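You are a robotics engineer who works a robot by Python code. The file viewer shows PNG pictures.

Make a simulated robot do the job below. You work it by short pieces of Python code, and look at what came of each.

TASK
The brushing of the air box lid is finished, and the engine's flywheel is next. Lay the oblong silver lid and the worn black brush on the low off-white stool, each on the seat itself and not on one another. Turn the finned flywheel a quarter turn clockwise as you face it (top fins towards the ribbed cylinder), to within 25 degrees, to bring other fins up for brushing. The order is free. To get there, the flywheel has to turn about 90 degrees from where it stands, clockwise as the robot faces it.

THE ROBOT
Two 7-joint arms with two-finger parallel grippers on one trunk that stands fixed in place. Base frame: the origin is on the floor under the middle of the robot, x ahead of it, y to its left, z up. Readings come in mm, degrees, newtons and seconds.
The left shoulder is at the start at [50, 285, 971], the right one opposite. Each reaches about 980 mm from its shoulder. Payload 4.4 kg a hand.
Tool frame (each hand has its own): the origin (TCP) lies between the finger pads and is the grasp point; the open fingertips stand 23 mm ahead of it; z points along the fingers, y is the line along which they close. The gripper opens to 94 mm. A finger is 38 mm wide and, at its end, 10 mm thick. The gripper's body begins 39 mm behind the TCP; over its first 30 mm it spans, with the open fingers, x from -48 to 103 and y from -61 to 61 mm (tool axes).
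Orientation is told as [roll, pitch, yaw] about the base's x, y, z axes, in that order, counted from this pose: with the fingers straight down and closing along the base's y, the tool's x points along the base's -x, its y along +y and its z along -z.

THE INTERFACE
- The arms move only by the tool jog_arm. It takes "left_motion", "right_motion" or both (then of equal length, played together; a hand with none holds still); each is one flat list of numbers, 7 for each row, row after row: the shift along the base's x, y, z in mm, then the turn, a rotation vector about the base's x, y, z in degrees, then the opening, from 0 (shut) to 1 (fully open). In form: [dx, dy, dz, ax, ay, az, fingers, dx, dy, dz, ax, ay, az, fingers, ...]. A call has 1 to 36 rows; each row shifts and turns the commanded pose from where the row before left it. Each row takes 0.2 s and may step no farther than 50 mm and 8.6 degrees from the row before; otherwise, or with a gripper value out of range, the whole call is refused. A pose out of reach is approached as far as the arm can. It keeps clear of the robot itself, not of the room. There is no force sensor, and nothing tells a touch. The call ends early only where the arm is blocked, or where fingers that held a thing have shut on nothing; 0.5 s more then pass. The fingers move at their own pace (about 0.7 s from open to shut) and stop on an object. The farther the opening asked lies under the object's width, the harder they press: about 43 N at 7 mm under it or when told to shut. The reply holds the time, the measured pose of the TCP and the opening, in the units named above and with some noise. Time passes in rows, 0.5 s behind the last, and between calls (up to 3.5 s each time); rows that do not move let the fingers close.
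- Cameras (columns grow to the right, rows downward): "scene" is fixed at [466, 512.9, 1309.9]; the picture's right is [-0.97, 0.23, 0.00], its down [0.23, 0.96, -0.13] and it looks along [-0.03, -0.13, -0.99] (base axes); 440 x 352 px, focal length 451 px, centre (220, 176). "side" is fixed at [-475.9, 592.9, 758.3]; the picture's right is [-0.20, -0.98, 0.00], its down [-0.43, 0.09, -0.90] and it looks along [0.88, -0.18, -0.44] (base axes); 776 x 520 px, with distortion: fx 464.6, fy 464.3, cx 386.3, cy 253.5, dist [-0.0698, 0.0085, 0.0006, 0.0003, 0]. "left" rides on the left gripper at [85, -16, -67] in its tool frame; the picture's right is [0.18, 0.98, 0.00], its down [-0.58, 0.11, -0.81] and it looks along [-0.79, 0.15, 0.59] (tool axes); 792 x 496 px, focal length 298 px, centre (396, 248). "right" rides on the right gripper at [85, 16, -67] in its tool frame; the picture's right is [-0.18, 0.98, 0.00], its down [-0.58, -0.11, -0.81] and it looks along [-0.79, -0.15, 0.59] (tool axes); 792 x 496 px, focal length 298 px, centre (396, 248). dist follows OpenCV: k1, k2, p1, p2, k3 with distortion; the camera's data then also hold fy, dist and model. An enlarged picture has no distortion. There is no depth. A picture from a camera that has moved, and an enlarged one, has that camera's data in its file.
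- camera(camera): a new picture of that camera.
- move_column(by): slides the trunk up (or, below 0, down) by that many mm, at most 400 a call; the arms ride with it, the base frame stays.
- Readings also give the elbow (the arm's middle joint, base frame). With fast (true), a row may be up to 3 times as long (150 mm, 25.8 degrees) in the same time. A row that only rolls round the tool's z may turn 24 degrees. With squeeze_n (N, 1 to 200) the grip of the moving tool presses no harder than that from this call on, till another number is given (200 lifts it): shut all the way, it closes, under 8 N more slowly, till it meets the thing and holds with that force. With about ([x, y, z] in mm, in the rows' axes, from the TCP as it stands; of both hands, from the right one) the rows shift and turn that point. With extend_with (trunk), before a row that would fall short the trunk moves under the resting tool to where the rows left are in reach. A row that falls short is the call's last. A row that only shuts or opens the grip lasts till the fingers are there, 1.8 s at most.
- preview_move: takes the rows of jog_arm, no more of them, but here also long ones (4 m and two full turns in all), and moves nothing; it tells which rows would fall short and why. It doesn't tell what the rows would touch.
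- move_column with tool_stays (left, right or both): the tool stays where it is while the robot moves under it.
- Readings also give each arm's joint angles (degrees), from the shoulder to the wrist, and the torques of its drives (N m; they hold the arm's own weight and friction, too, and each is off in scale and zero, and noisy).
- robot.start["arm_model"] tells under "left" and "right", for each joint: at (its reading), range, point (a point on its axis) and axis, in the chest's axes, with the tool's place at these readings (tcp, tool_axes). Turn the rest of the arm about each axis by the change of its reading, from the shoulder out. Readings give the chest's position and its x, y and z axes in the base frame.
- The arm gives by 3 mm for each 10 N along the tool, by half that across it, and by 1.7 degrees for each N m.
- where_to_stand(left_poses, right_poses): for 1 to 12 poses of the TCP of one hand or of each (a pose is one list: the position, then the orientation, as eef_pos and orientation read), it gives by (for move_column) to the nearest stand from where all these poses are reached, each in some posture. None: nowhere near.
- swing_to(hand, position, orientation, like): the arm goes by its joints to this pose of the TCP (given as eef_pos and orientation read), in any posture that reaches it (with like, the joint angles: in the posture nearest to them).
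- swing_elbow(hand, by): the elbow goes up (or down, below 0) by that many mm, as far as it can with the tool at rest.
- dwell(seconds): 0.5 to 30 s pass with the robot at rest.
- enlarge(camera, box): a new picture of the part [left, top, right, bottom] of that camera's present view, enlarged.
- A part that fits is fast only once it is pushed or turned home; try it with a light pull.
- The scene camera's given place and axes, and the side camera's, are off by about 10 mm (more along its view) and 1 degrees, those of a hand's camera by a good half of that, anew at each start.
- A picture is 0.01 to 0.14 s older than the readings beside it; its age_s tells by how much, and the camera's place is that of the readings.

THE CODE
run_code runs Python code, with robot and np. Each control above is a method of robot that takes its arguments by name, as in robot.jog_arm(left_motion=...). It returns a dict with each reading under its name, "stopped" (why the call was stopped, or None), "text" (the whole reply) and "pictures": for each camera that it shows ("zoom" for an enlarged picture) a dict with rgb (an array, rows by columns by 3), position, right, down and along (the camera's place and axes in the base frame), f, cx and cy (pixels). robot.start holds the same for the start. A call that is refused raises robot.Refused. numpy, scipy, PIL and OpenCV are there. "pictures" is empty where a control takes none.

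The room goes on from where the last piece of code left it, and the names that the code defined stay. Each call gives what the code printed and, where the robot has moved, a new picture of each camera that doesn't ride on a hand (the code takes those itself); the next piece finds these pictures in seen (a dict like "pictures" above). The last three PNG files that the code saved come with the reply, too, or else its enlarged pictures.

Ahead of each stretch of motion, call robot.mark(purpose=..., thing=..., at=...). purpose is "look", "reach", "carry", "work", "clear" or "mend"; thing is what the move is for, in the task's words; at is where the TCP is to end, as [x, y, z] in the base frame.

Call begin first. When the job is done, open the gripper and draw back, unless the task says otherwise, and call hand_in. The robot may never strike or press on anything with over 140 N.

Request:
begin()

```text
The code runs in /workdir/runs/start0.
clock: 0.0
left_eef_pos: [403.2, 573.9, 698.8]
left_orientation: [0.0, 0.0, -0.1]
left_grip_width: 93.8
left_joint angles: [-24.7, 73.6, 19.1, 115.7, 73.8, -90.7, 19.5]
left_joint torques: [7.09, 16.85, 8.43, 4.89, 0.07, 0.13, -0.18]
left_elbow: [20.6, 689.7, 860.9]
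right_eef_pos: [558.4, 77.0, 701.2]
right_orientation: [0.0, -0.1, 0.1]
right_grip_width: 94.2
right_joint angles: [72.7, 6.1, -83.3, 84.7, -107.6, 93.0, -102.9]
right_joint torques: [35.18, -0.77, 9.51, 4.42, 0.13, -0.02, 0.14]
right_elbow: [453.1, -308.2, 845.5]
trunk travel left (down, up): [-50.0, 513.0]
chest position: [1.4, 0.3, 969.9]
chest axes: [[1.0, 0.0, 0.0], [0.0, 1.0, 0.0], [0.0, 0.0, 1.0]]
at 0 s; pictures: scene, side
```

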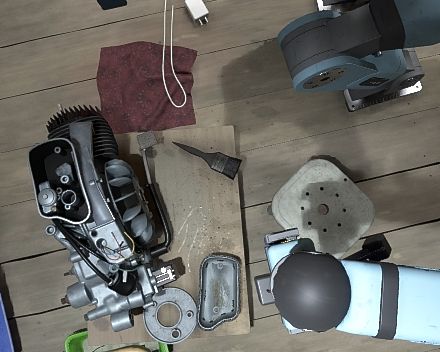

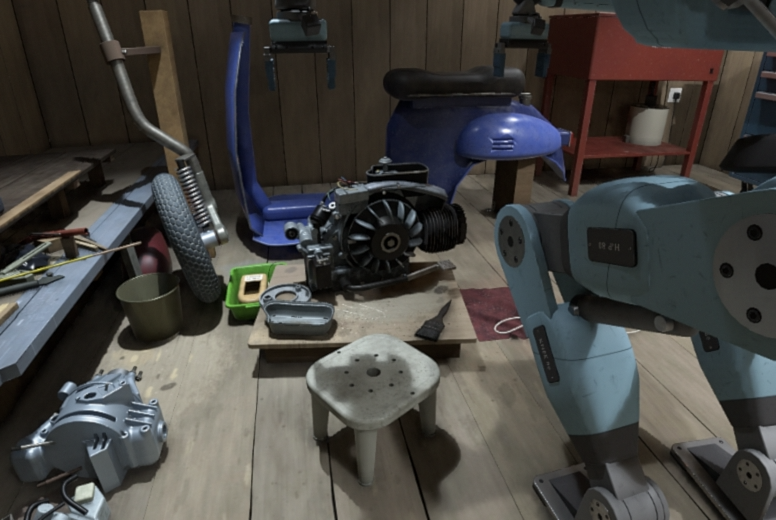

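```python
import json
print(robot.start.keys())
print(robot.start['arm_model'])
for k,v in robot.start['pictures'].items():
    print(k,{a:b for a,b in v.items() if a!='rgb'})
a=robot.enlarge(camera='side',box=[280,150,480,300])
b=robot.enlarge(camera='side',box=[240,260,480,420])
c=robot.enlarge(camera='scene',box=[20,90,260,350])
for r in (a,b,c):
    print(r['text'])
```

```text
dict_keys(['stopped', 'text', 'clock', 'left_eef_pos', 'left_orientation', 'left_grip_width', 'left_joint angles', 'left_joint torques', 'left_elbow', 'right_eef_pos', 'right_orientation', 'right_grip_width', 'right_joint angles', 'right_joint torques', 'right_elbow', 'trunk travel left (down, up)', 'chest position', 'chest axes', 'pictures', 'arm_model'])
{'left': {'at': [-24.72, 73.62, 19.09, 115.73, 73.83, -90.68, 19.45], 'range': [[-66.0, 170.0], [-23.0, 147.0], [-147.0, 147.0], [2.0, 144.0], [-164.0, 164.0], [-115.0, 115.0], [-172.0, 172.0]], 'point': [[50.0, 209.4, 0.0], [50.0, 285.0, 0.0], [35.1, 405.9, -32.3], [20.3, 689.8, -109.8], [147.4, 665.2, -113.9], [403.8, 574.5, -110.6], [403.8, 574.5, -165.6]], 'axis': [[0.0, -1.0, 0.0], [0.9084, 0.0, -0.4181], [0.1179, -0.9594, 0.2562], [-0.082, -0.2666, -0.9603], [-0.9427, 0.3334, -0.012], [-0.3334, -0.9428, 0.0002], [-0.0001, 0.0002, 1.0]], 'slides': [False, False, False, False, False, False, False], 'tcp': [403.8, 574.5, -272.6], 'tool_axes': [[-1.0, 0.0004, -0.0001], [0.0004, 1.0, -0.0002], [0.0001, -0.0002, -1.0]]}, 'right': {'at': [72.7, 6.1, -83.33, 84.68, -107.59, 92.97, -102.88], 'range': [[-66.0, 170.0], [-23.0, 147.0], [-147.0, 147.0], [2.0, 144.0], [-164.0, 164.0], [-115.0, 115.0], [-172.0, 172.0]], 'point': [[50.0, -209.4, 0.0], [50.0, -285.0, 0.0], [169.6, -298.4, -37.3], [451.4, -309.9, -122.6], [498.6, -189.2, -122.0], [559.1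, 75.6, -107.9], [559.1, 75.6, -162.9]], 'axis': [[0.0, -1.0, 0.0], [-0.2974, 0.0, -0.9548], [0.9494, -0.1062, -0.2957], [0.2836, -0.1155, 0.952], [0.2226, 0.9735, 0.0518], [-0.9748, 0.2229, 0.0], [0.0, 0.0001, -1.0]], 'slides': [False, False, False, False, False, False, False], 'tcp': [559.1, 75.6, -269.9], 'tool_axes': [[-1.0, -0.0001, 0.0], [-0.0001, 1.0, 0.0001], [0.0, 0.0001, -1.0]]}}
scene {'position': array([ 466. ,  512.9, 1309.9]), 'right': array([-0.9722,  0.234 ,  0.    ]), 'down': array([ 0.232 ,  0.9638, -0.1317]), 'along': array([-0.0308, -0.128 , -0.9913]), 'f': 450.7, 'cx': 220.0, 'cy': 176.0, 'age_s': 0.068}
right {'position': array([475.4,  91.8, 767.7]), 'right': array([ 1.841e-01,  9.829e-01, -4.000e-04]), 'down': array([ 0.5816, -0.1086,  0.8062]), 'along': array([ 0.7923, -0.1488, -0.5916]), 'f': 297.6, 'cx': 396.0, 'cy': 248.0, 'age_s': 0.039}
left {'position': array([319.9, 558. , 765.8]), 'right': array([-0.1842,  0.9829, -0.    ]), 'down': array([0.5809, 0.1089, 0.8066]), 'along': array([ 0.7928,  0.1486, -0.591 ]), 'f': 297.6, 'cx': 396.0, 'cy': 248.0, 'age_s': 0.053}
side {'position': array([-475.9,  592.9,  758.3]), 'right': array([-0.1956, -0.9807,  0.    ]), 'down': array([-0.4283,  0.0854, -0.8996]), 'along': array([ 0.8822, -0.176 , -0.4367]), 'f': 464.6, 'cx': 386.3, 'cy': 253.5, 'fy': 464.3, 'dist': array([-0.0698,  0.0085,  0.0006,  0.0003,  0.    ]), 'model': 'radial', 'age_s': 0.116}
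3.44 times; it has an f, cx and cy of its own
3.19 times; it has an f, cx and cy of its own
1.35 times; it has an f, cx and cy of its own
at 0 s; pictures: 002_zoom.png, 003_zoom.png, 004_zoom.png
```

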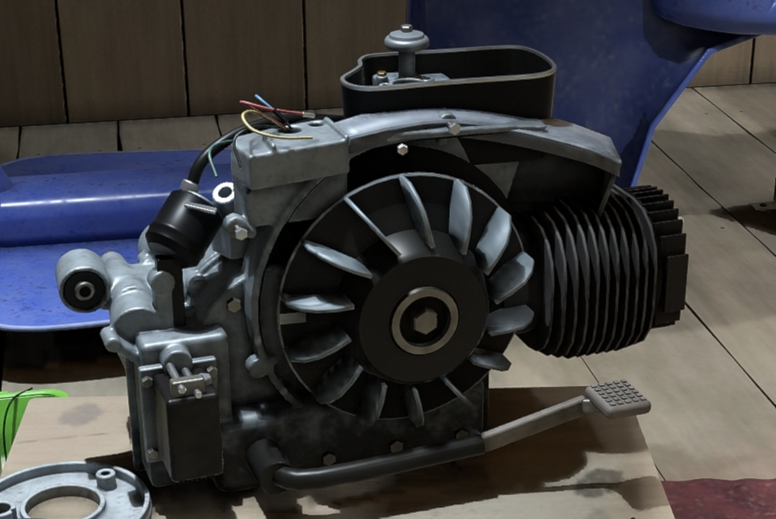

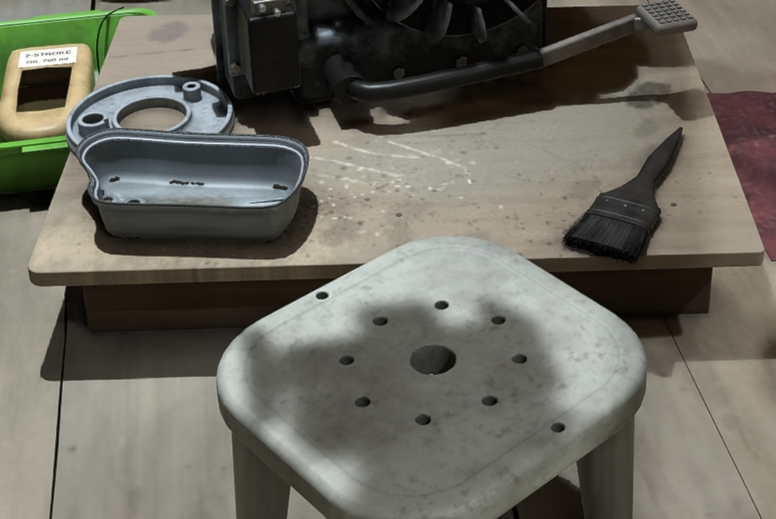

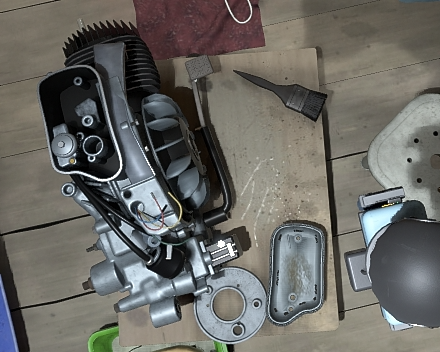

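```python
from PIL import Image
def save(p,name,scale=1):
    im=Image.fromarray(p['rgb'])
    if scale!=1: im=im.resize((int(im.width*scale),int(im.height*scale)),Image.LANCZOS)
    im.save(name)
L0=robot.camera(camera='left')['pictures']['left']
R0=robot.camera(camera='right')['pictures']['right']
S0=robot.start['pictures']['scene']; D0=robot.start['pictures']['side']
ZA=a['pictures']['zoom'];ZB=b['pictures']['zoom']
save(L0,'L0.png',1.5);save(R0,'R0.png',1.5); save(S0,'S0.png',3)
```

```text
at 0 s; pictures: L0.png, R0.png, S0.png
```

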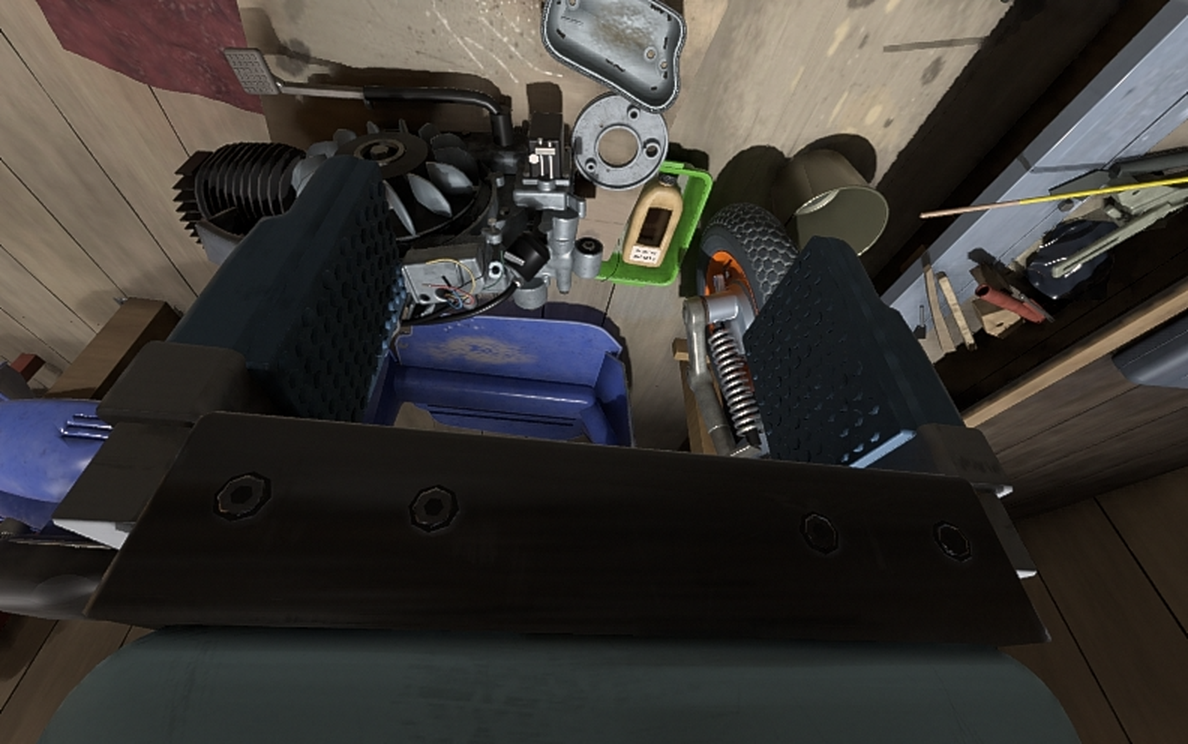

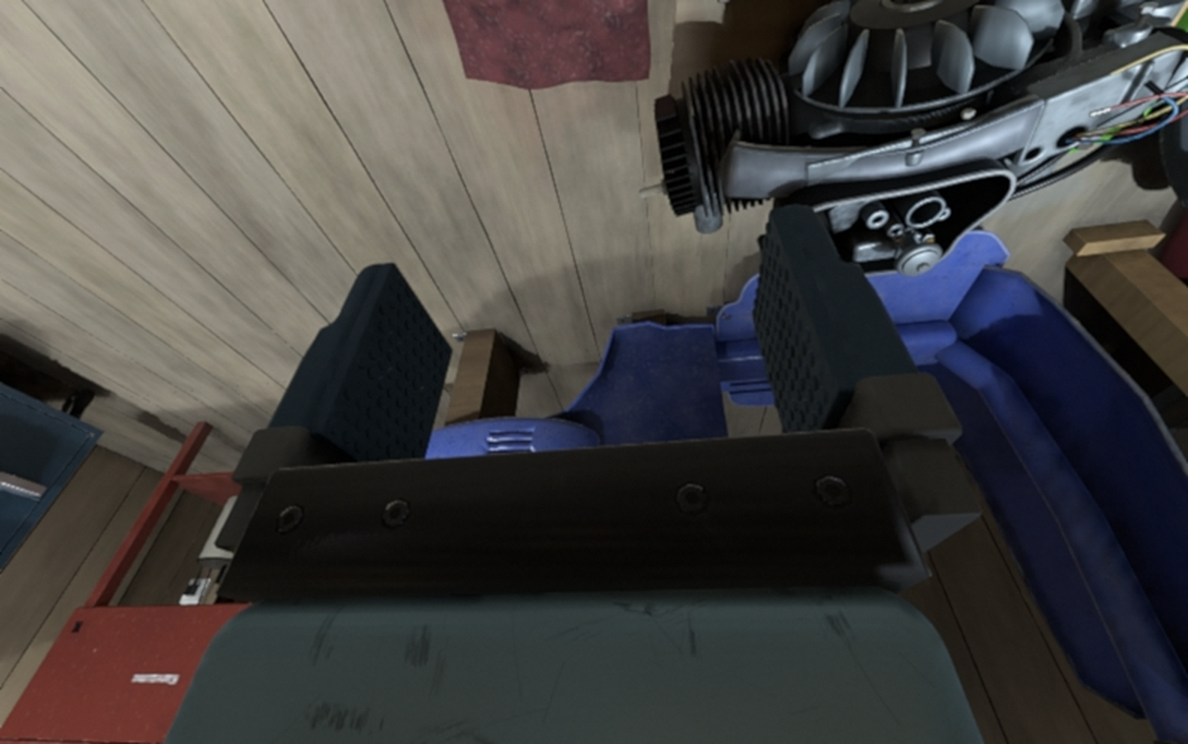

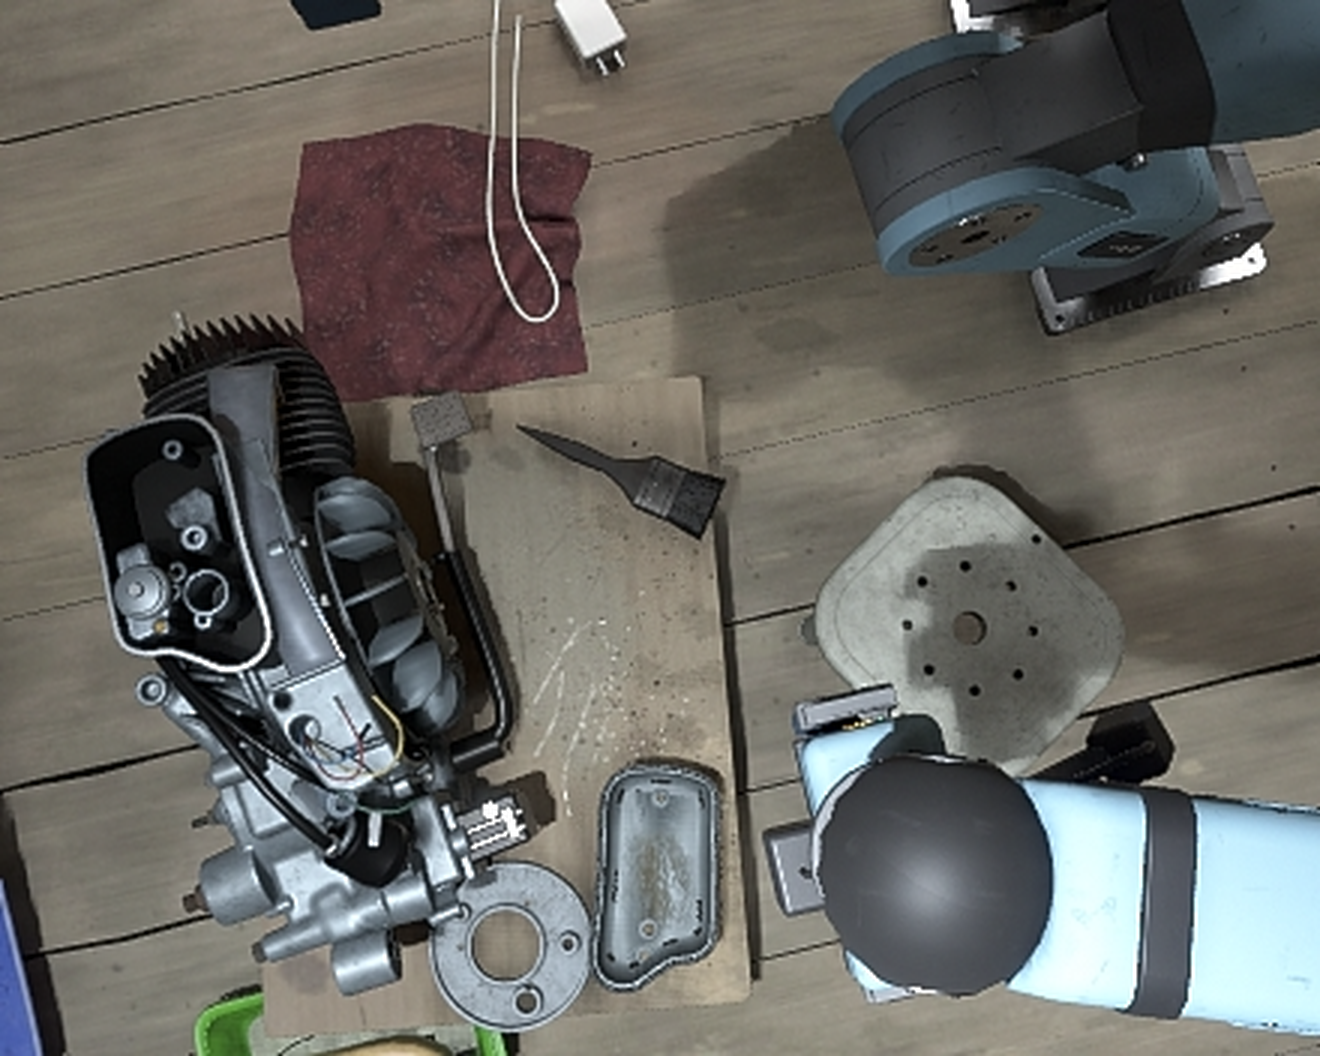

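```python
import cv2
from scipy.spatial.transform import Rotation as Rot
def ray(p,u,v):
    if 'dist' in p and p.get('dist') is not None:
        K=np.array([[p['f'],0,p['cx']],[0,p.get('fy',p['f']),p['cy']],[0,0,1]])
        x,y=cv2.undistortPoints(np.array([[[u,v]]],float),K,np.array(p['dist'],float))[0,0]
    else:
        x=(u-p['cx'])/p['f']; y=(v-p['cy'])/p.get('fy',p['f'])
    d=np.array(p['along'])+x*np.array(p['right'])+y*np.array(p['down'])
    return np.array(p['position'],float),d/np.linalg.norm(d)
def onz(p,u,v,z):
    o,d=ray(p,u,v); return o+d*(z-o[2])/d[2]
def tri(*obs):
    A=np.zeros((3,3));b=np.zeros(3);rs=[]
    for p,u,v in obs:
        o,d=ray(p,u,v);M=np.eye(3)-np.outer(d,d);A+=M;b+=M@o;rs.append((o,M))
    X=np.linalg.solve(A,b)
    return X.round(1),[round(float(np.linalg.norm(M@(X-o))),1) for o,M in rs]
def proj(p,X):
    X=np.atleast_2d(np.array(X,float))-p['position']
    z=X@p['along'];x=X@p['right']/z;y=X@p['down']/z
    if p.get('dist') is not None:
        k1,k2,p1,p2,k3=p['dist'];r2=x*x+y*y;s=1+k1*r2+k2*r2*r2+k3*r2**3
        x,y=x*s+2*p1*x*y+p2*(r2+2*x*x),y*s+p1*(r2+2*y*y)+2*p2*x*y
    return np.stack([p['cx']+p['f']*x,p['cy']+p.get('fy',p['f'])*y],1)
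def zoom(cam,box): return robot.enlarge(camera=cam,box=box)['pictures']['zoom']
Z1=zoom('scene',[160,110,260,190]); Z2=zoom('scene',[150,245,275,345]); Z3=zoom('scene',[260,150,385,250])
save(Z1,'Z1.png',2);save(Z2,'Z2.png',2);save(Z3,'Z3.png',2)
print({k:v for k,v in Z1.items() if k!='rgb'},Z1['rgb'].shape)
```

```text
{'position': array([ 466. ,  512.9, 1309.9]), 'right': array([-0.9722,  0.234 ,  0.    ]), 'down': array([ 0.232 ,  0.9638, -0.1317]), 'along': array([-0.0308, -0.128 , -0.9913]), 'f': 1983.1, 'cx': 264.0, 'cy': 290.4, 'age_s': 0.068} (352, 440, 3)
at 0 s; pictures: Z1.png, Z2.png, Z3.png
```

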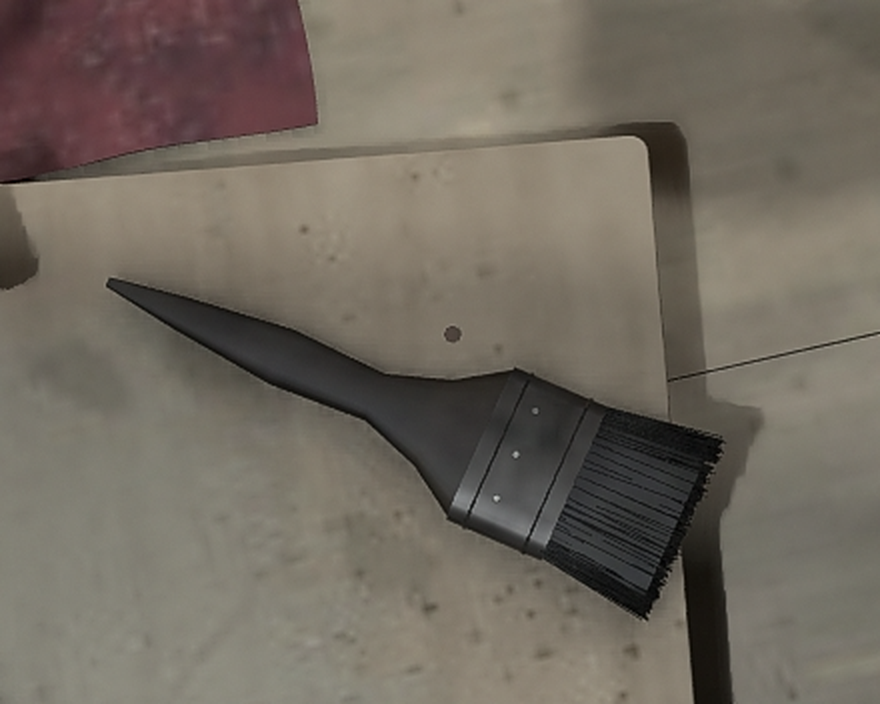

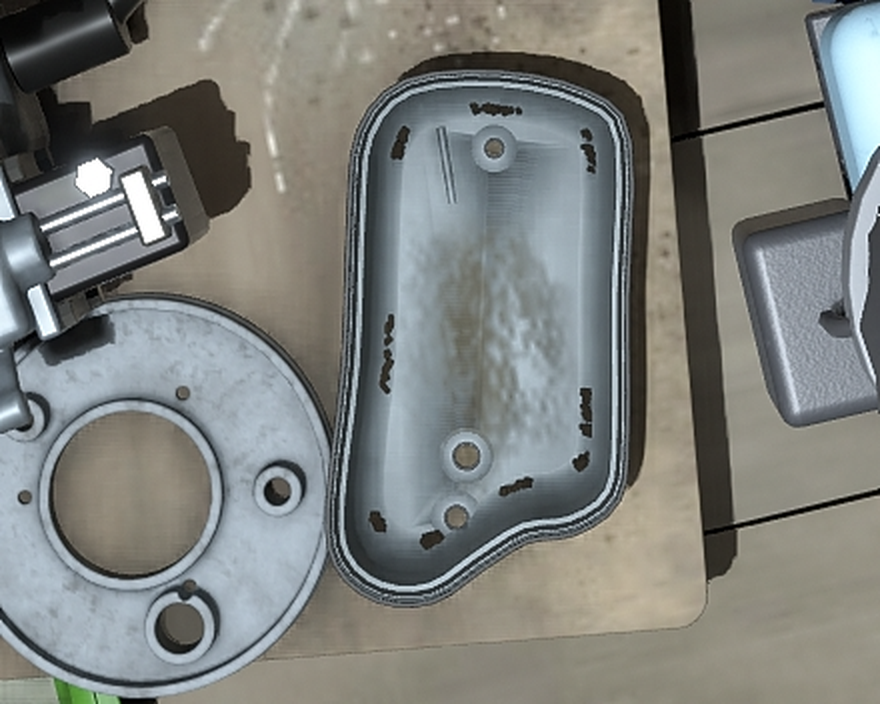

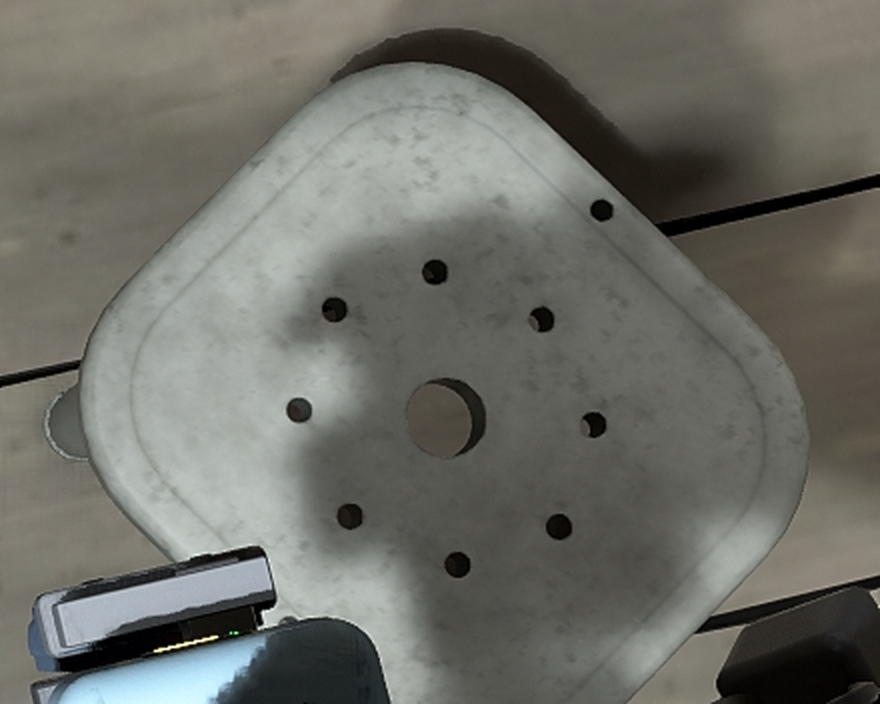

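```python
Z4=zoom('side',[240,265,370,352]); Z5=zoom('side',[375,275,505,362]); Z6=zoom('left',[330,0,530,135])
save(Z4,'Z4.png',1.5);save(Z5,'Z5.png',1.5);save(Z6,'Z6.png',1.5)
print('stool centre',tri((Z3,446/2,417/2),(ZB,433,359)))
print('stool edge hole',tri((Z3,601/2,210/2),(ZB,558,427)))
print('brush tip',tri((Z1,108/2,283/2),(ZB,681,128)))
print('board corner R',tri((Z1,645/2,139/2),(ZB,763,254)))
print('board corner L',tri((Z2,703/2,622/2),(ZB,29,270)))
```

```text
stool centre (array([197.5, 496.2, 181.8]), [13.2, 13.2])
stool edge hole (array([124.5, 438.8, 185.6]), [12.3, 12.3])
brush tip (array([531. , 225.9, 104.2]), [10.4, 10.4])
board corner R (array([357.7, 220. , 100. ]), [9.9, 9.9])
board corner L (array([449.5, 756.1,  99.9]), [17.6, 17.6])
at 0 s; pictures: Z4.png, Z5.png, Z6.png
```

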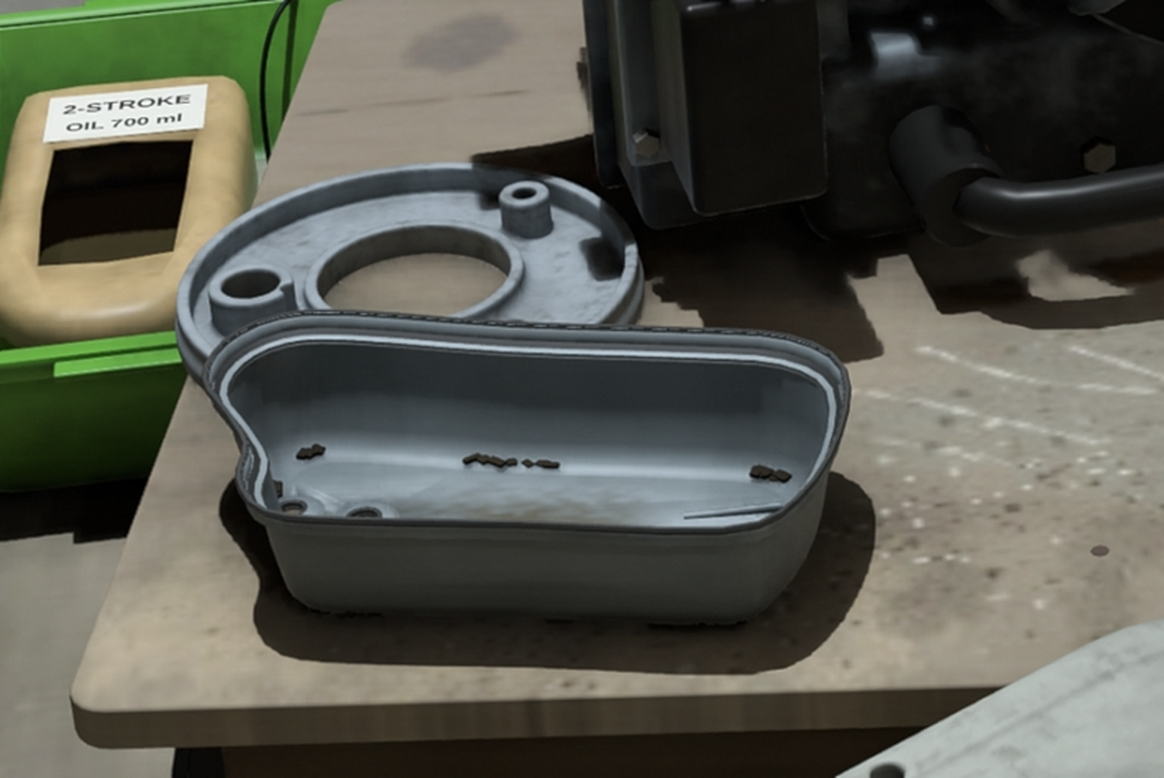

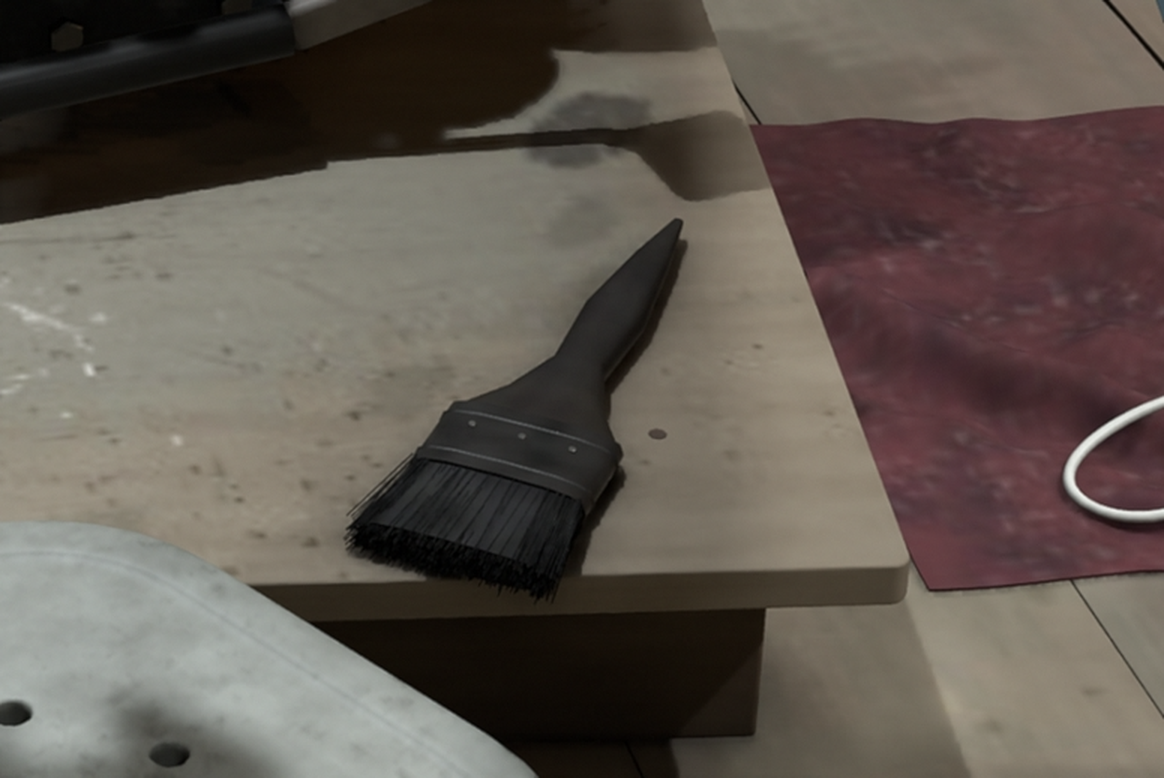

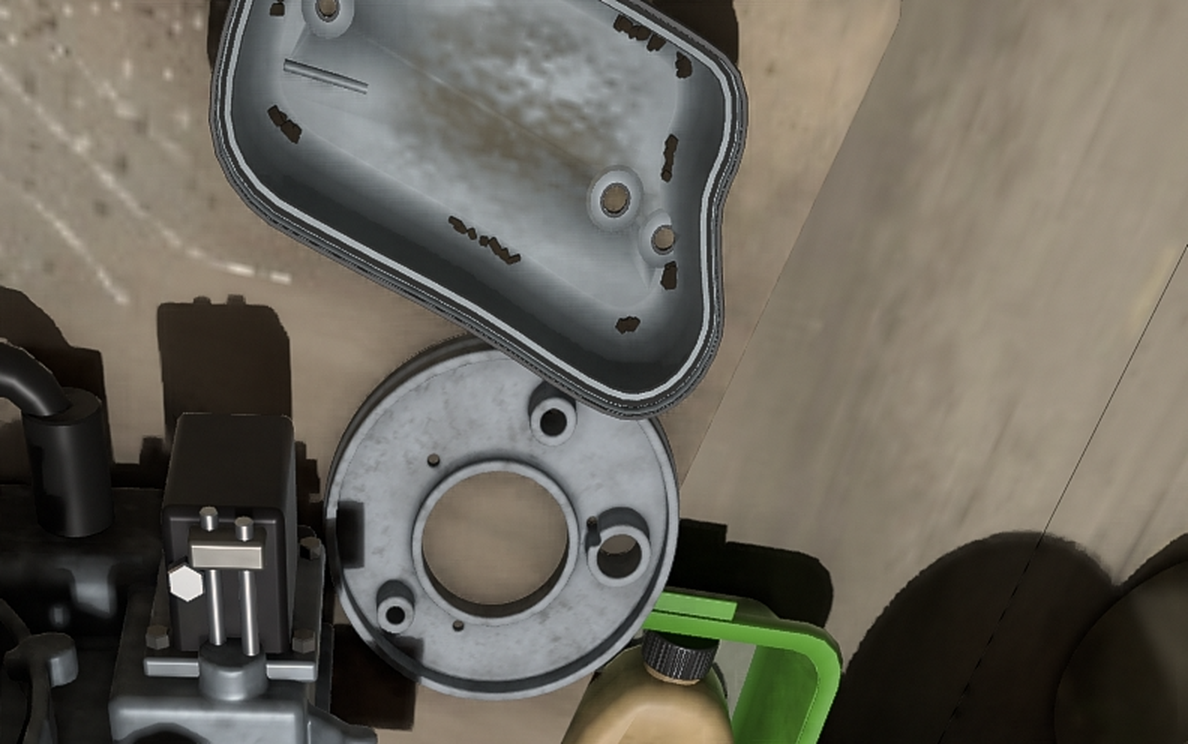

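```python
Z7=zoom('scene',[80,145,205,245]); Z8=zoom('right',[500,0,700,125]); Z9=zoom('left',[140,20,360,158])
save(Z7,'Z7.png',2.5);save(Z8,'Z8.png',1.5);save(Z9,'Z9.png',1.5)
```

```text
at 0 s; pictures: Z7.png, Z8.png, Z9.png
```

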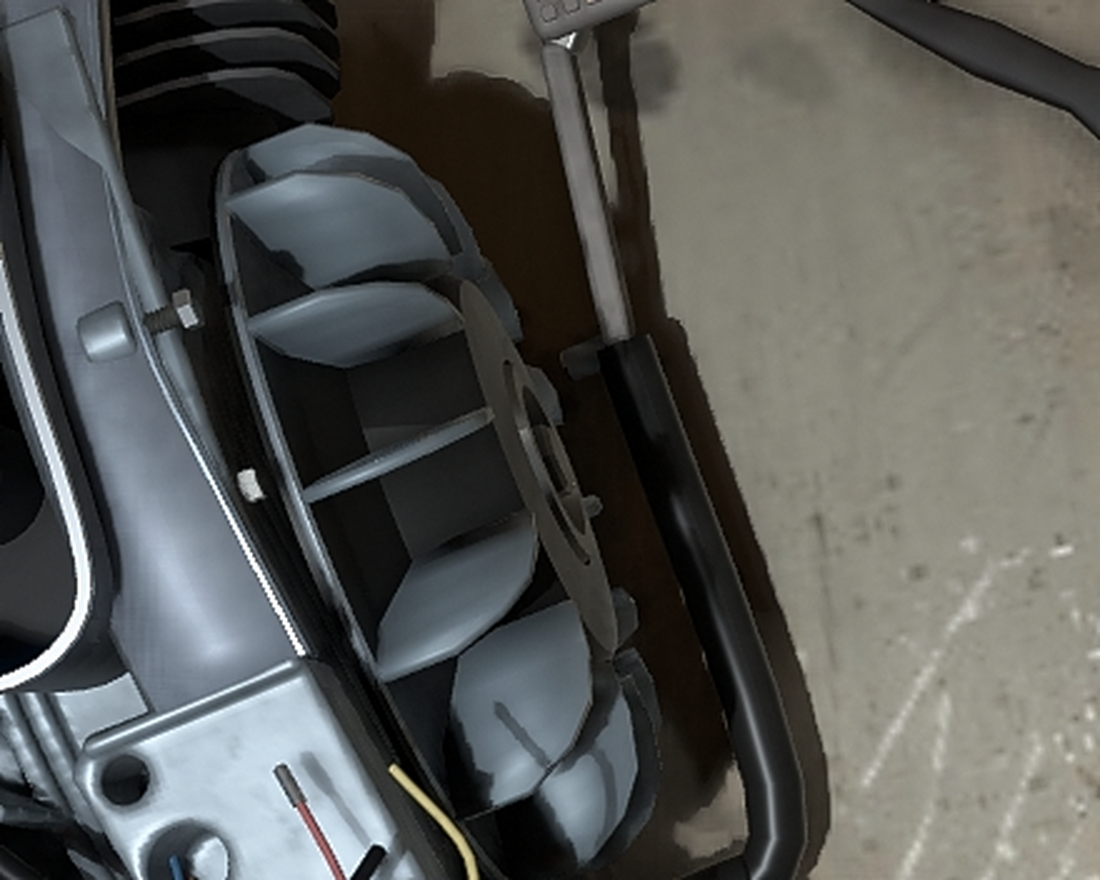

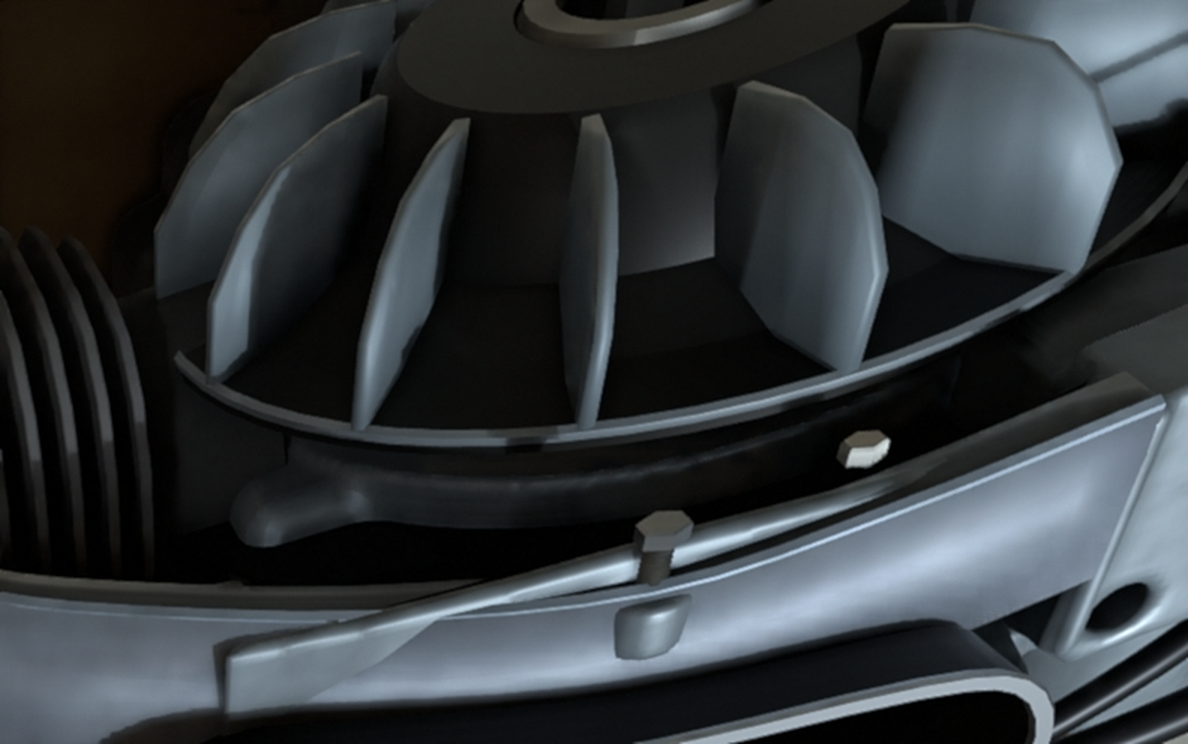

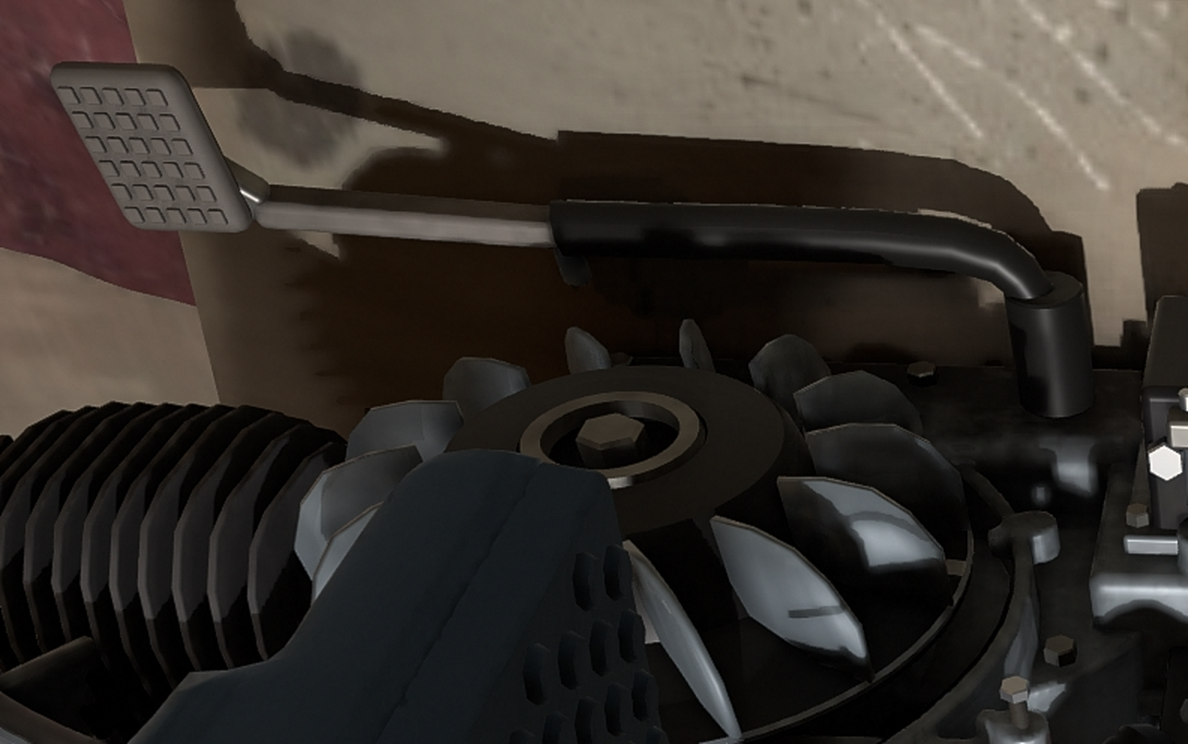

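```python
Z10=zoom('side',[320,185,460,279]); Z11=zoom('side',[240,10,370,97]); Z12=zoom('side',[460,0,590,87])
save(Z10,'Z10.png',1.5);save(Z11,'Z11.png',1.5);save(Z12,'Z12.png',1.5)
```

```text
at 0 s; pictures: Z10.png, Z11.png, Z12.png
```

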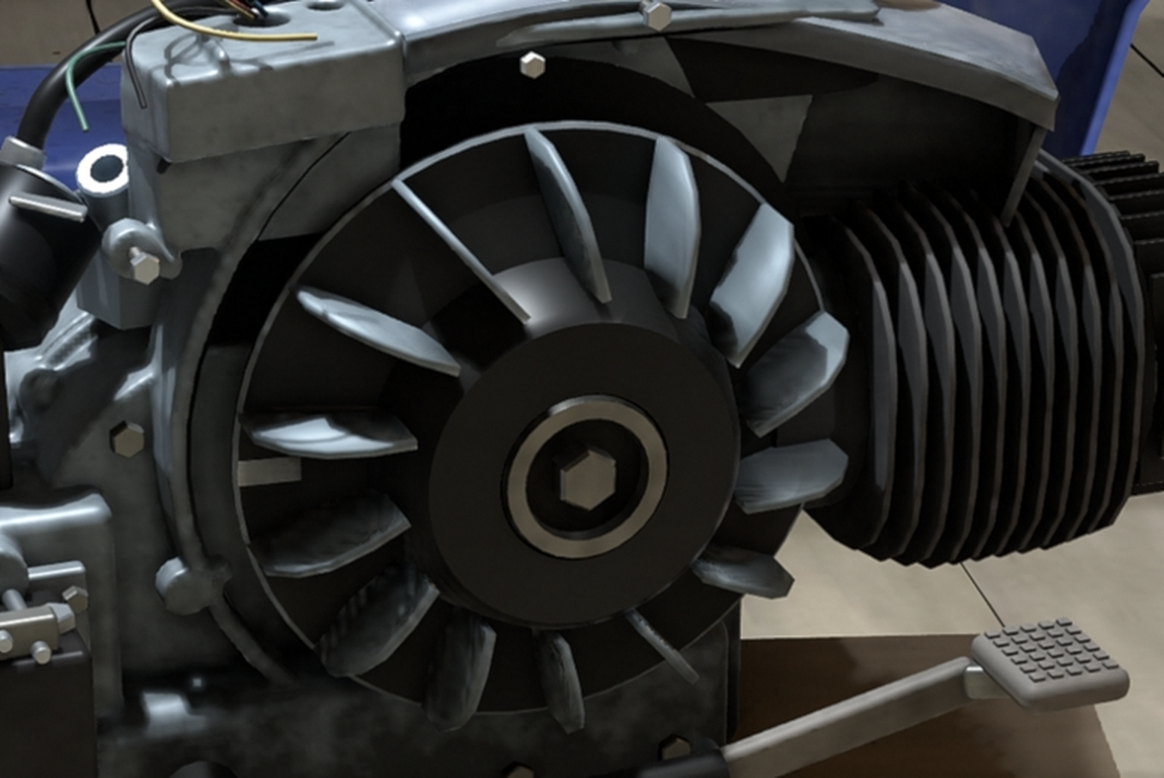

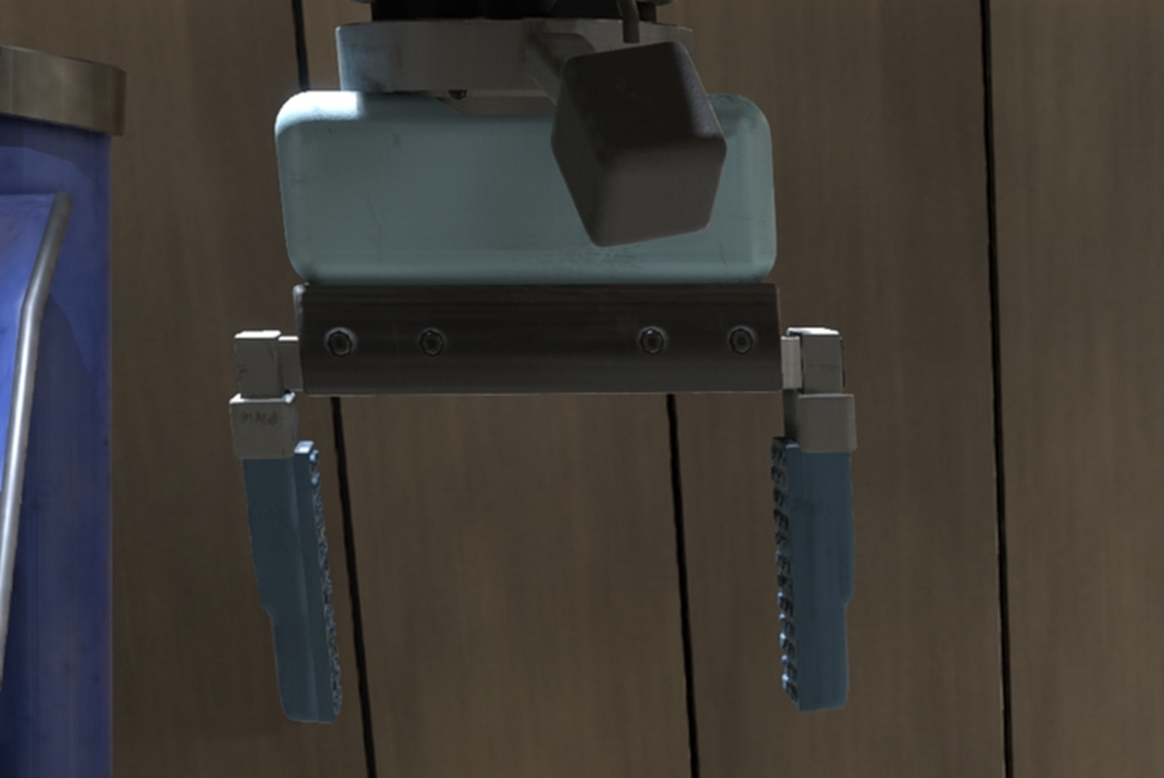

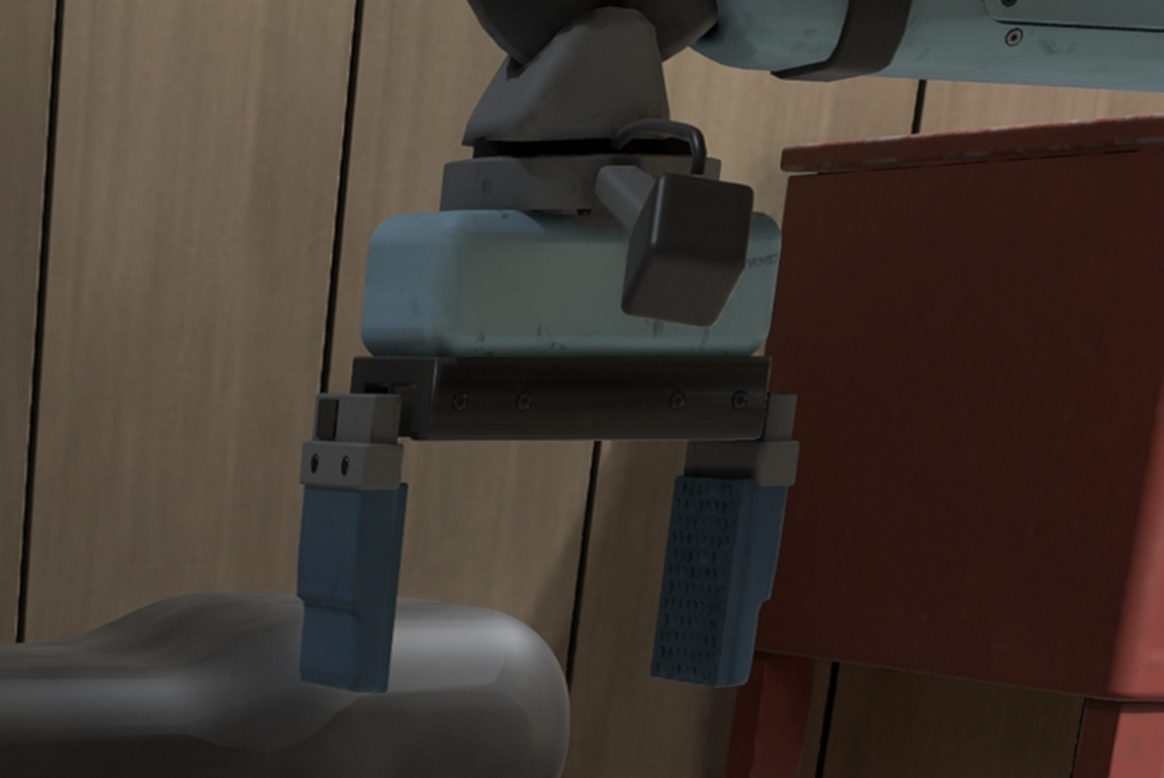

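```python
from scipy.optimize import least_squares
def O(cam,p,u,v,s,w=1.0): return (cam,p,u/s,v/s,w)
obs={}
def add(n,*o): obs.setdefault(n,[]).extend(o)
s1=lambda u,v:O('scene',Z1,u,v,2); s2=lambda u,v:O('scene',Z2,u,v,2); s3=lambda u,v:O('scene',Z3,u,v,2); s7=lambda u,v:O('scene',Z7,u,v,2.5)
dB=lambda u,v:O('side',ZB,u,v,1); d4=lambda u,v:O('side',Z4,u,v,1.5); d5=lambda u,v:O('side',Z5,u,v,1.5); d10=lambda u,v:O('side',Z10,u,v,1.5)
l6=lambda u,v:O('left',Z6,u,v,1.5); l9=lambda u,v:O('left',Z9,u,v,1.5); r8=lambda u,v:O('right',Z8,u,v,1.5)
add('stoolc',s3(446,417),dB(433,359)); add('stoole',s3(601,210),dB(558,427))
for i,(a_,b_) in enumerate(zip([(435,272),(541,319),(594,424),(559,526),(457,564),(350,516),(299,410),(334,309)],[(519,358),(489,401),(423,420),(362,402),(346,360),(380,321),(441,305),(498,320)])):
    add('sh%d'%i,s3(*a_),dB(*b_))
add('btip',s1(108,283),d5(679,221))
add('riv0',s1(535,411),d5(572,449));add('riv1',s1(516,454),d5(521,436));add('riv2',s1(496,498),d5(472,423))
add('spot',s1(452,334),d5(657,434))
add('boss1',d4(524,192),l6(396,615)); add('boss2',s2(180,627),d4(251,283),l6(617,557)); add('boss3',s2(279,490),l6(553,421))
add('lh1',s2(466,455),l6(615,200),d4(366,513)); add('lh2',s2(456,516),l6(663,237),d4(292,507)); add('lh3',s2(494,148),l6(327,7))
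add('ph1',s2(183,393),l6(433,460)); add('ph2',s2(25,497),l6(458,626))
add('bolt1',s7(251,485),r8(864,449),d10(532,65)); add('bolt2',s7(188,309),r8(663,527),d10(657,15))
add('nut',l9(610,430),d10(588,479)); add('hexw',s2(94,177),l6(185,582))
add('scr1',s2(281,190),l6(288,279)); add('scr2',s2(204,47),l6(126,302))
add('root0',s7(308,497),r8(848,371),d10(530,133)); add('root-1',s7(381,677),r8(1073,272),d10(397,183),l9(735,738))
add('root1',s7(250,328),r8(587,424),d10(662,141)); add('root2',s7(229,203),r8(359,427),d10(766,204))
add('tip0',s7(490,412),r8(748,85),d10(605,300)); add('tip-1',s7(530,513),r8(892,26),d10(526,319))
add('tip1',r8(592,117),d10(680,317)); add('tip2',r8(460,120),d10(736,366)); add('tip3',r8(381,97),d10(758,434))
add('tip-2',l9(714,517),d10(458,373)); add('tip-3',l9(780,479),d10(416,446)); add('tip-4',l9(807,432),d10(409,526))
known={'Ltip':(np.array([403.2,573.9,675.8]),[O('side',Z11,563.5,714,1.5)]),'Rtip':(np.array([558.4,77,678.2]),[O('side',Z12,524,685,1.5)])}
cams=['scene','side','left','right']
def corr(p,c):
    # c: 3 rot (deg, camera axes) + 3 shift (camera axes)
    B=np.array([p['right'],p['down'],p['along']]).T
    B2=B@Rot.from_rotvec(np.radians(c[:3])).as_matrix()
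    q=dict(p);q['right'],q['down'],q['along']=B2.T;q['position']=np.array(p['position'])+B@c[3:6];return q
def BA(extra=None):
    names=list(obs)
    X0=[tri(*[(p,u,v) for c,p,u,v,w in obs[n]])[0] for n in names]
    def res(x):
        C={c:x[6*i:6*i+6] for i,c in enumerate(cams)};P=x[24:].reshape(-1,3);r=[]
        for c in cams:
            k=1 if c in('scene','side') else .55
            r+=list(C[c][:3]/(0.7*k))+list(C[c][3:]/(np.array([7,7,12])*k))
        for n,X,oo in [(n,X,obs[n]) for n,X in zip(names,P)]+[(n,v[0],v[1]) for n,v in known.items()]:
            for c,p,u,v,w in oo:
                sg=0.0008 if c in('scene','side') else 0.0015
                if n in known: sg=0.002 if c in('scene','side') else 0.01
                r+=list((proj(corr(p,C[c]),X)[0]-[u,v])/p['f']/sg*w)
        D=dict(zip(names,P))
        if extra: r+=extra(D)
        return np.array(r)
    s=least_squares(res,np.r_[np.zeros(24),np.ravel(X0)],loss='soft_l1')
    return {c:s.x[6*i:6*i+6] for i,c in enumerate(cams)},dict(zip(names,s.x[24:].reshape(-1,3))),s
def extra(D):
    return [(D['spot'][2]-D['scr1'][2])/1,(D['spot'][2]-D['scr2'][2])/1]+[(D['sh%d'%i][2]-D['sh0'][2])/1 for i in range(1,8)]
C,P,s=BA(extra)
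print(s.cost,np.abs(s.fun).max())
for c in C: print(c,C[c].round(2))
for n in P: print(n,P[n].round(1))
```

```text
11.155878360774128 1.3928028374072283
scene [ 0.94 -0.97 -0.38 -4.56  0.32  3.17]
side [ 0.33 -0.21  0.2   0.72 -3.9  -8.81]
left [-0.43 -0.24  0.13 -0.18  2.55  8.49]
right [ 0.25  0.37 -0.48  2.06 -2.54 -5.7 ]
stoolc [216.6 483.3 174.1]
stoole [143.8 424.1 175.4]
sh0 [207.2 432.2 173.9]
sh1 [174.5 457.4 173.7]
sh2 [166.2 497.7 173.9]
sh3 [187.8 529.8 174. ]
sh4 [226.3 534.6 174. ]
sh5 [258.7 509.6 173.9]
sh6 [266.8 469.3 173.9]
sh7 [245.4 437.  173.7]
btip [554.6 210.4 101.8]
riv0 [434.6 281.6 107.9]
riv1 [443.3 293.6 108.1]
riv2 [452.4 305.4 108.1]
spot [453.8 249.8  96. ]
boss1 [690.7 620.5 114.9]
boss2 [650.7 704.  114.7]
boss3 [605.2 665.4 114.8]
lh1 [536.7 670.2 101.1]
lh2 [544.9 690.7 100.2]
lh3 [501.9 564.6 100. ]
ph1 [634.1 625.4  99.9]
ph2 [698.6 648.7 101. ]
bolt1 [690.7 369.4 375.7]
bolt2 [693.9 327.1 388.1]
nut [637.6 362.4 251. ]
hexw [631.7 538.3 222.8]
scr1 [583.2 561.9  96. ]
scr2 [600.7 504.2  96.1]
root0 [683.5 372.1 355.7]
root-1 [676.9 417.2 344.1]
root1 [690.6 326.6 346.6]
root2 [696.2 288.8 319.5]
tip0 [643.1 355.2 311.1]
tip-1 [638.6 382.  308.2]
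tip1 [647.  329.7 301.5]
tip2 [649.9 310.3 281.7]
tip3 [651.4 301.9 255.9]
tip-2 [634.9 405.1 293.4]
tip-3 [633.1 419.8 269.9]
tip-4 [631.8 422.7 242.4]
at 0 s; pictures: none, as the robot has not moved
```

```python
from PIL import ImageDraw
def cc(cam,p): return corr(p,C[cam])
def overlay(cam,p,polys,name,s=1.5):
    im=Image.fromarray(p['rgb']);im=im.resize((int(im.width*s),int(im.height*s)),Image.LANCZOS);d=ImageDraw.Draw(im)
    q=cc(cam,p) if cam else p
    for pts,col in polys:
        uv=proj(q,pts)*s
        if len(uv)>1: d.line([tuple(x) for x in uv],fill=col,width=1)
        for u,v in uv: d.ellipse([u-2,v-2,u+2,v+2],outline=col)
    im.save(name)
rim_px=[(352,160),(362,120),(385,91),(420,74),(480,70),(540,74),(590,88),(620,112),(632,150),(633,220),(631,300),(629,400),(627,480),(615,512),(590,530),(540,543),(510,558),(470,588),(440,603),(405,606),(365,593),(338,565),(328,525),(331,450),(340,350),(346,250),(352,160)]
def rim(z): return np.array([onz(cc('scene',Z2),u/2,v/2,z) for u,v in rim_px])
overlay('side',Z4,[(rim(135),'red'),(rim(140),'yellow'),(rim(145),'cyan')],'o1.png')
overlay('left',Z6,[(rim(135),'red'),(rim(140),'yellow'),(rim(145),'cyan')],'o2.png')
print(rim(140).round(0))
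seat_px=[(80,390),(92,335),(130,280),(200,210),(280,130),(345,78),(410,62),(470,75),(520,103),(600,173),(700,265),(770,338),(800,390),(808,450),(795,510),(765,560),(700,630),(630,700)]
seat=np.array([onz(cc('scene',Z3),u/2,v/2,168) for u,v in seat_px]+[onz(cc('scene',Z3),u/2,v/2,168) for u,v in [(170,555),(120,505),(90,450)]])
overlay('side',ZB,[(seat,'red')],'o3.png')
sc=P['stoolc'];a_=np.radians(39.1);e1=np.array([np.cos(a_),np.sin(a_),0]);e2=np.array([-np.sin(a_),np.cos(a_),0])
print(np.c_[(seat-sc)@e1,(seat-sc)@e2].round(0))
br_px=[(108,283),(298,330),(380,373),(455,380),(517,368),(602,405),(724,438),(646,620),(542,558),(448,517),(415,465),(367,418),(272,384),(108,283)]
brush=np.array([onz(cc('scene',Z1),u/2,v/2,103) for u,v in br_px]);print(brush.round(0))
```

```text
[[552. 556. 140.]
 [545. 543. 140.]
 [535. 534. 140.]
 [521. 531. 140.]
 [500. 535. 140.]
 [479. 541. 140.]
 [462. 550. 140.]
 [454. 561. 140.]
 [453. 575. 140.]
 [458. 599. 140.]
 [465. 626. 140.]
 [474. 660. 140.]
 [481. 686. 140.]
 [488. 696. 140.]
 [498. 700. 140.]
 [516. 701. 140.]
 [528. 703. 140.]
 [544. 710. 140.]
 [555. 713. 140.]
 [567. 711. 140.]
 [580. 703. 140.]
 [588. 692. 140.]
 [588. 678. 140.]
 [581. 653. 140.]
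 [571. 620. 140.]
 [561. 586. 140.]
 [552. 556. 140.]]
[[  71. -108.]
 [  53. -117.]
 [  29. -118.]
 [  -7. -113.]
 [ -49. -108.]
 [ -78. -100.]
 [ -98.  -85.]
 [-107.  -65.]
 [-110.  -45.]
 [-106.   -7.]
 [-101.   41.]
 [ -95.   76.]
 [ -86.   95.]
 [ -70.  109.]
 [ -50.  118.]
 [ -29.  120.]
 [   5.  116.]
 [  40.  111.]
 [  99.  -48.]
 [  95.  -72.]
 [  86.  -92.]]
[[555. 211. 103.]
 [500. 239. 103.]
 [478. 258. 103.]
 [456. 266. 103.]
 [437. 266. 103.]
 [414. 284. 103.]
 [380. 302. 103.]
 [416. 352. 103.]
 [443. 326. 103.]
 [468. 307. 103.]
 [474. 289. 103.]
 [485. 271. 103.]
 [512. 254. 103.]
 [555. 211. 103.]]
at 0 s; pictures: o1.png, o2.png, o3.png
```

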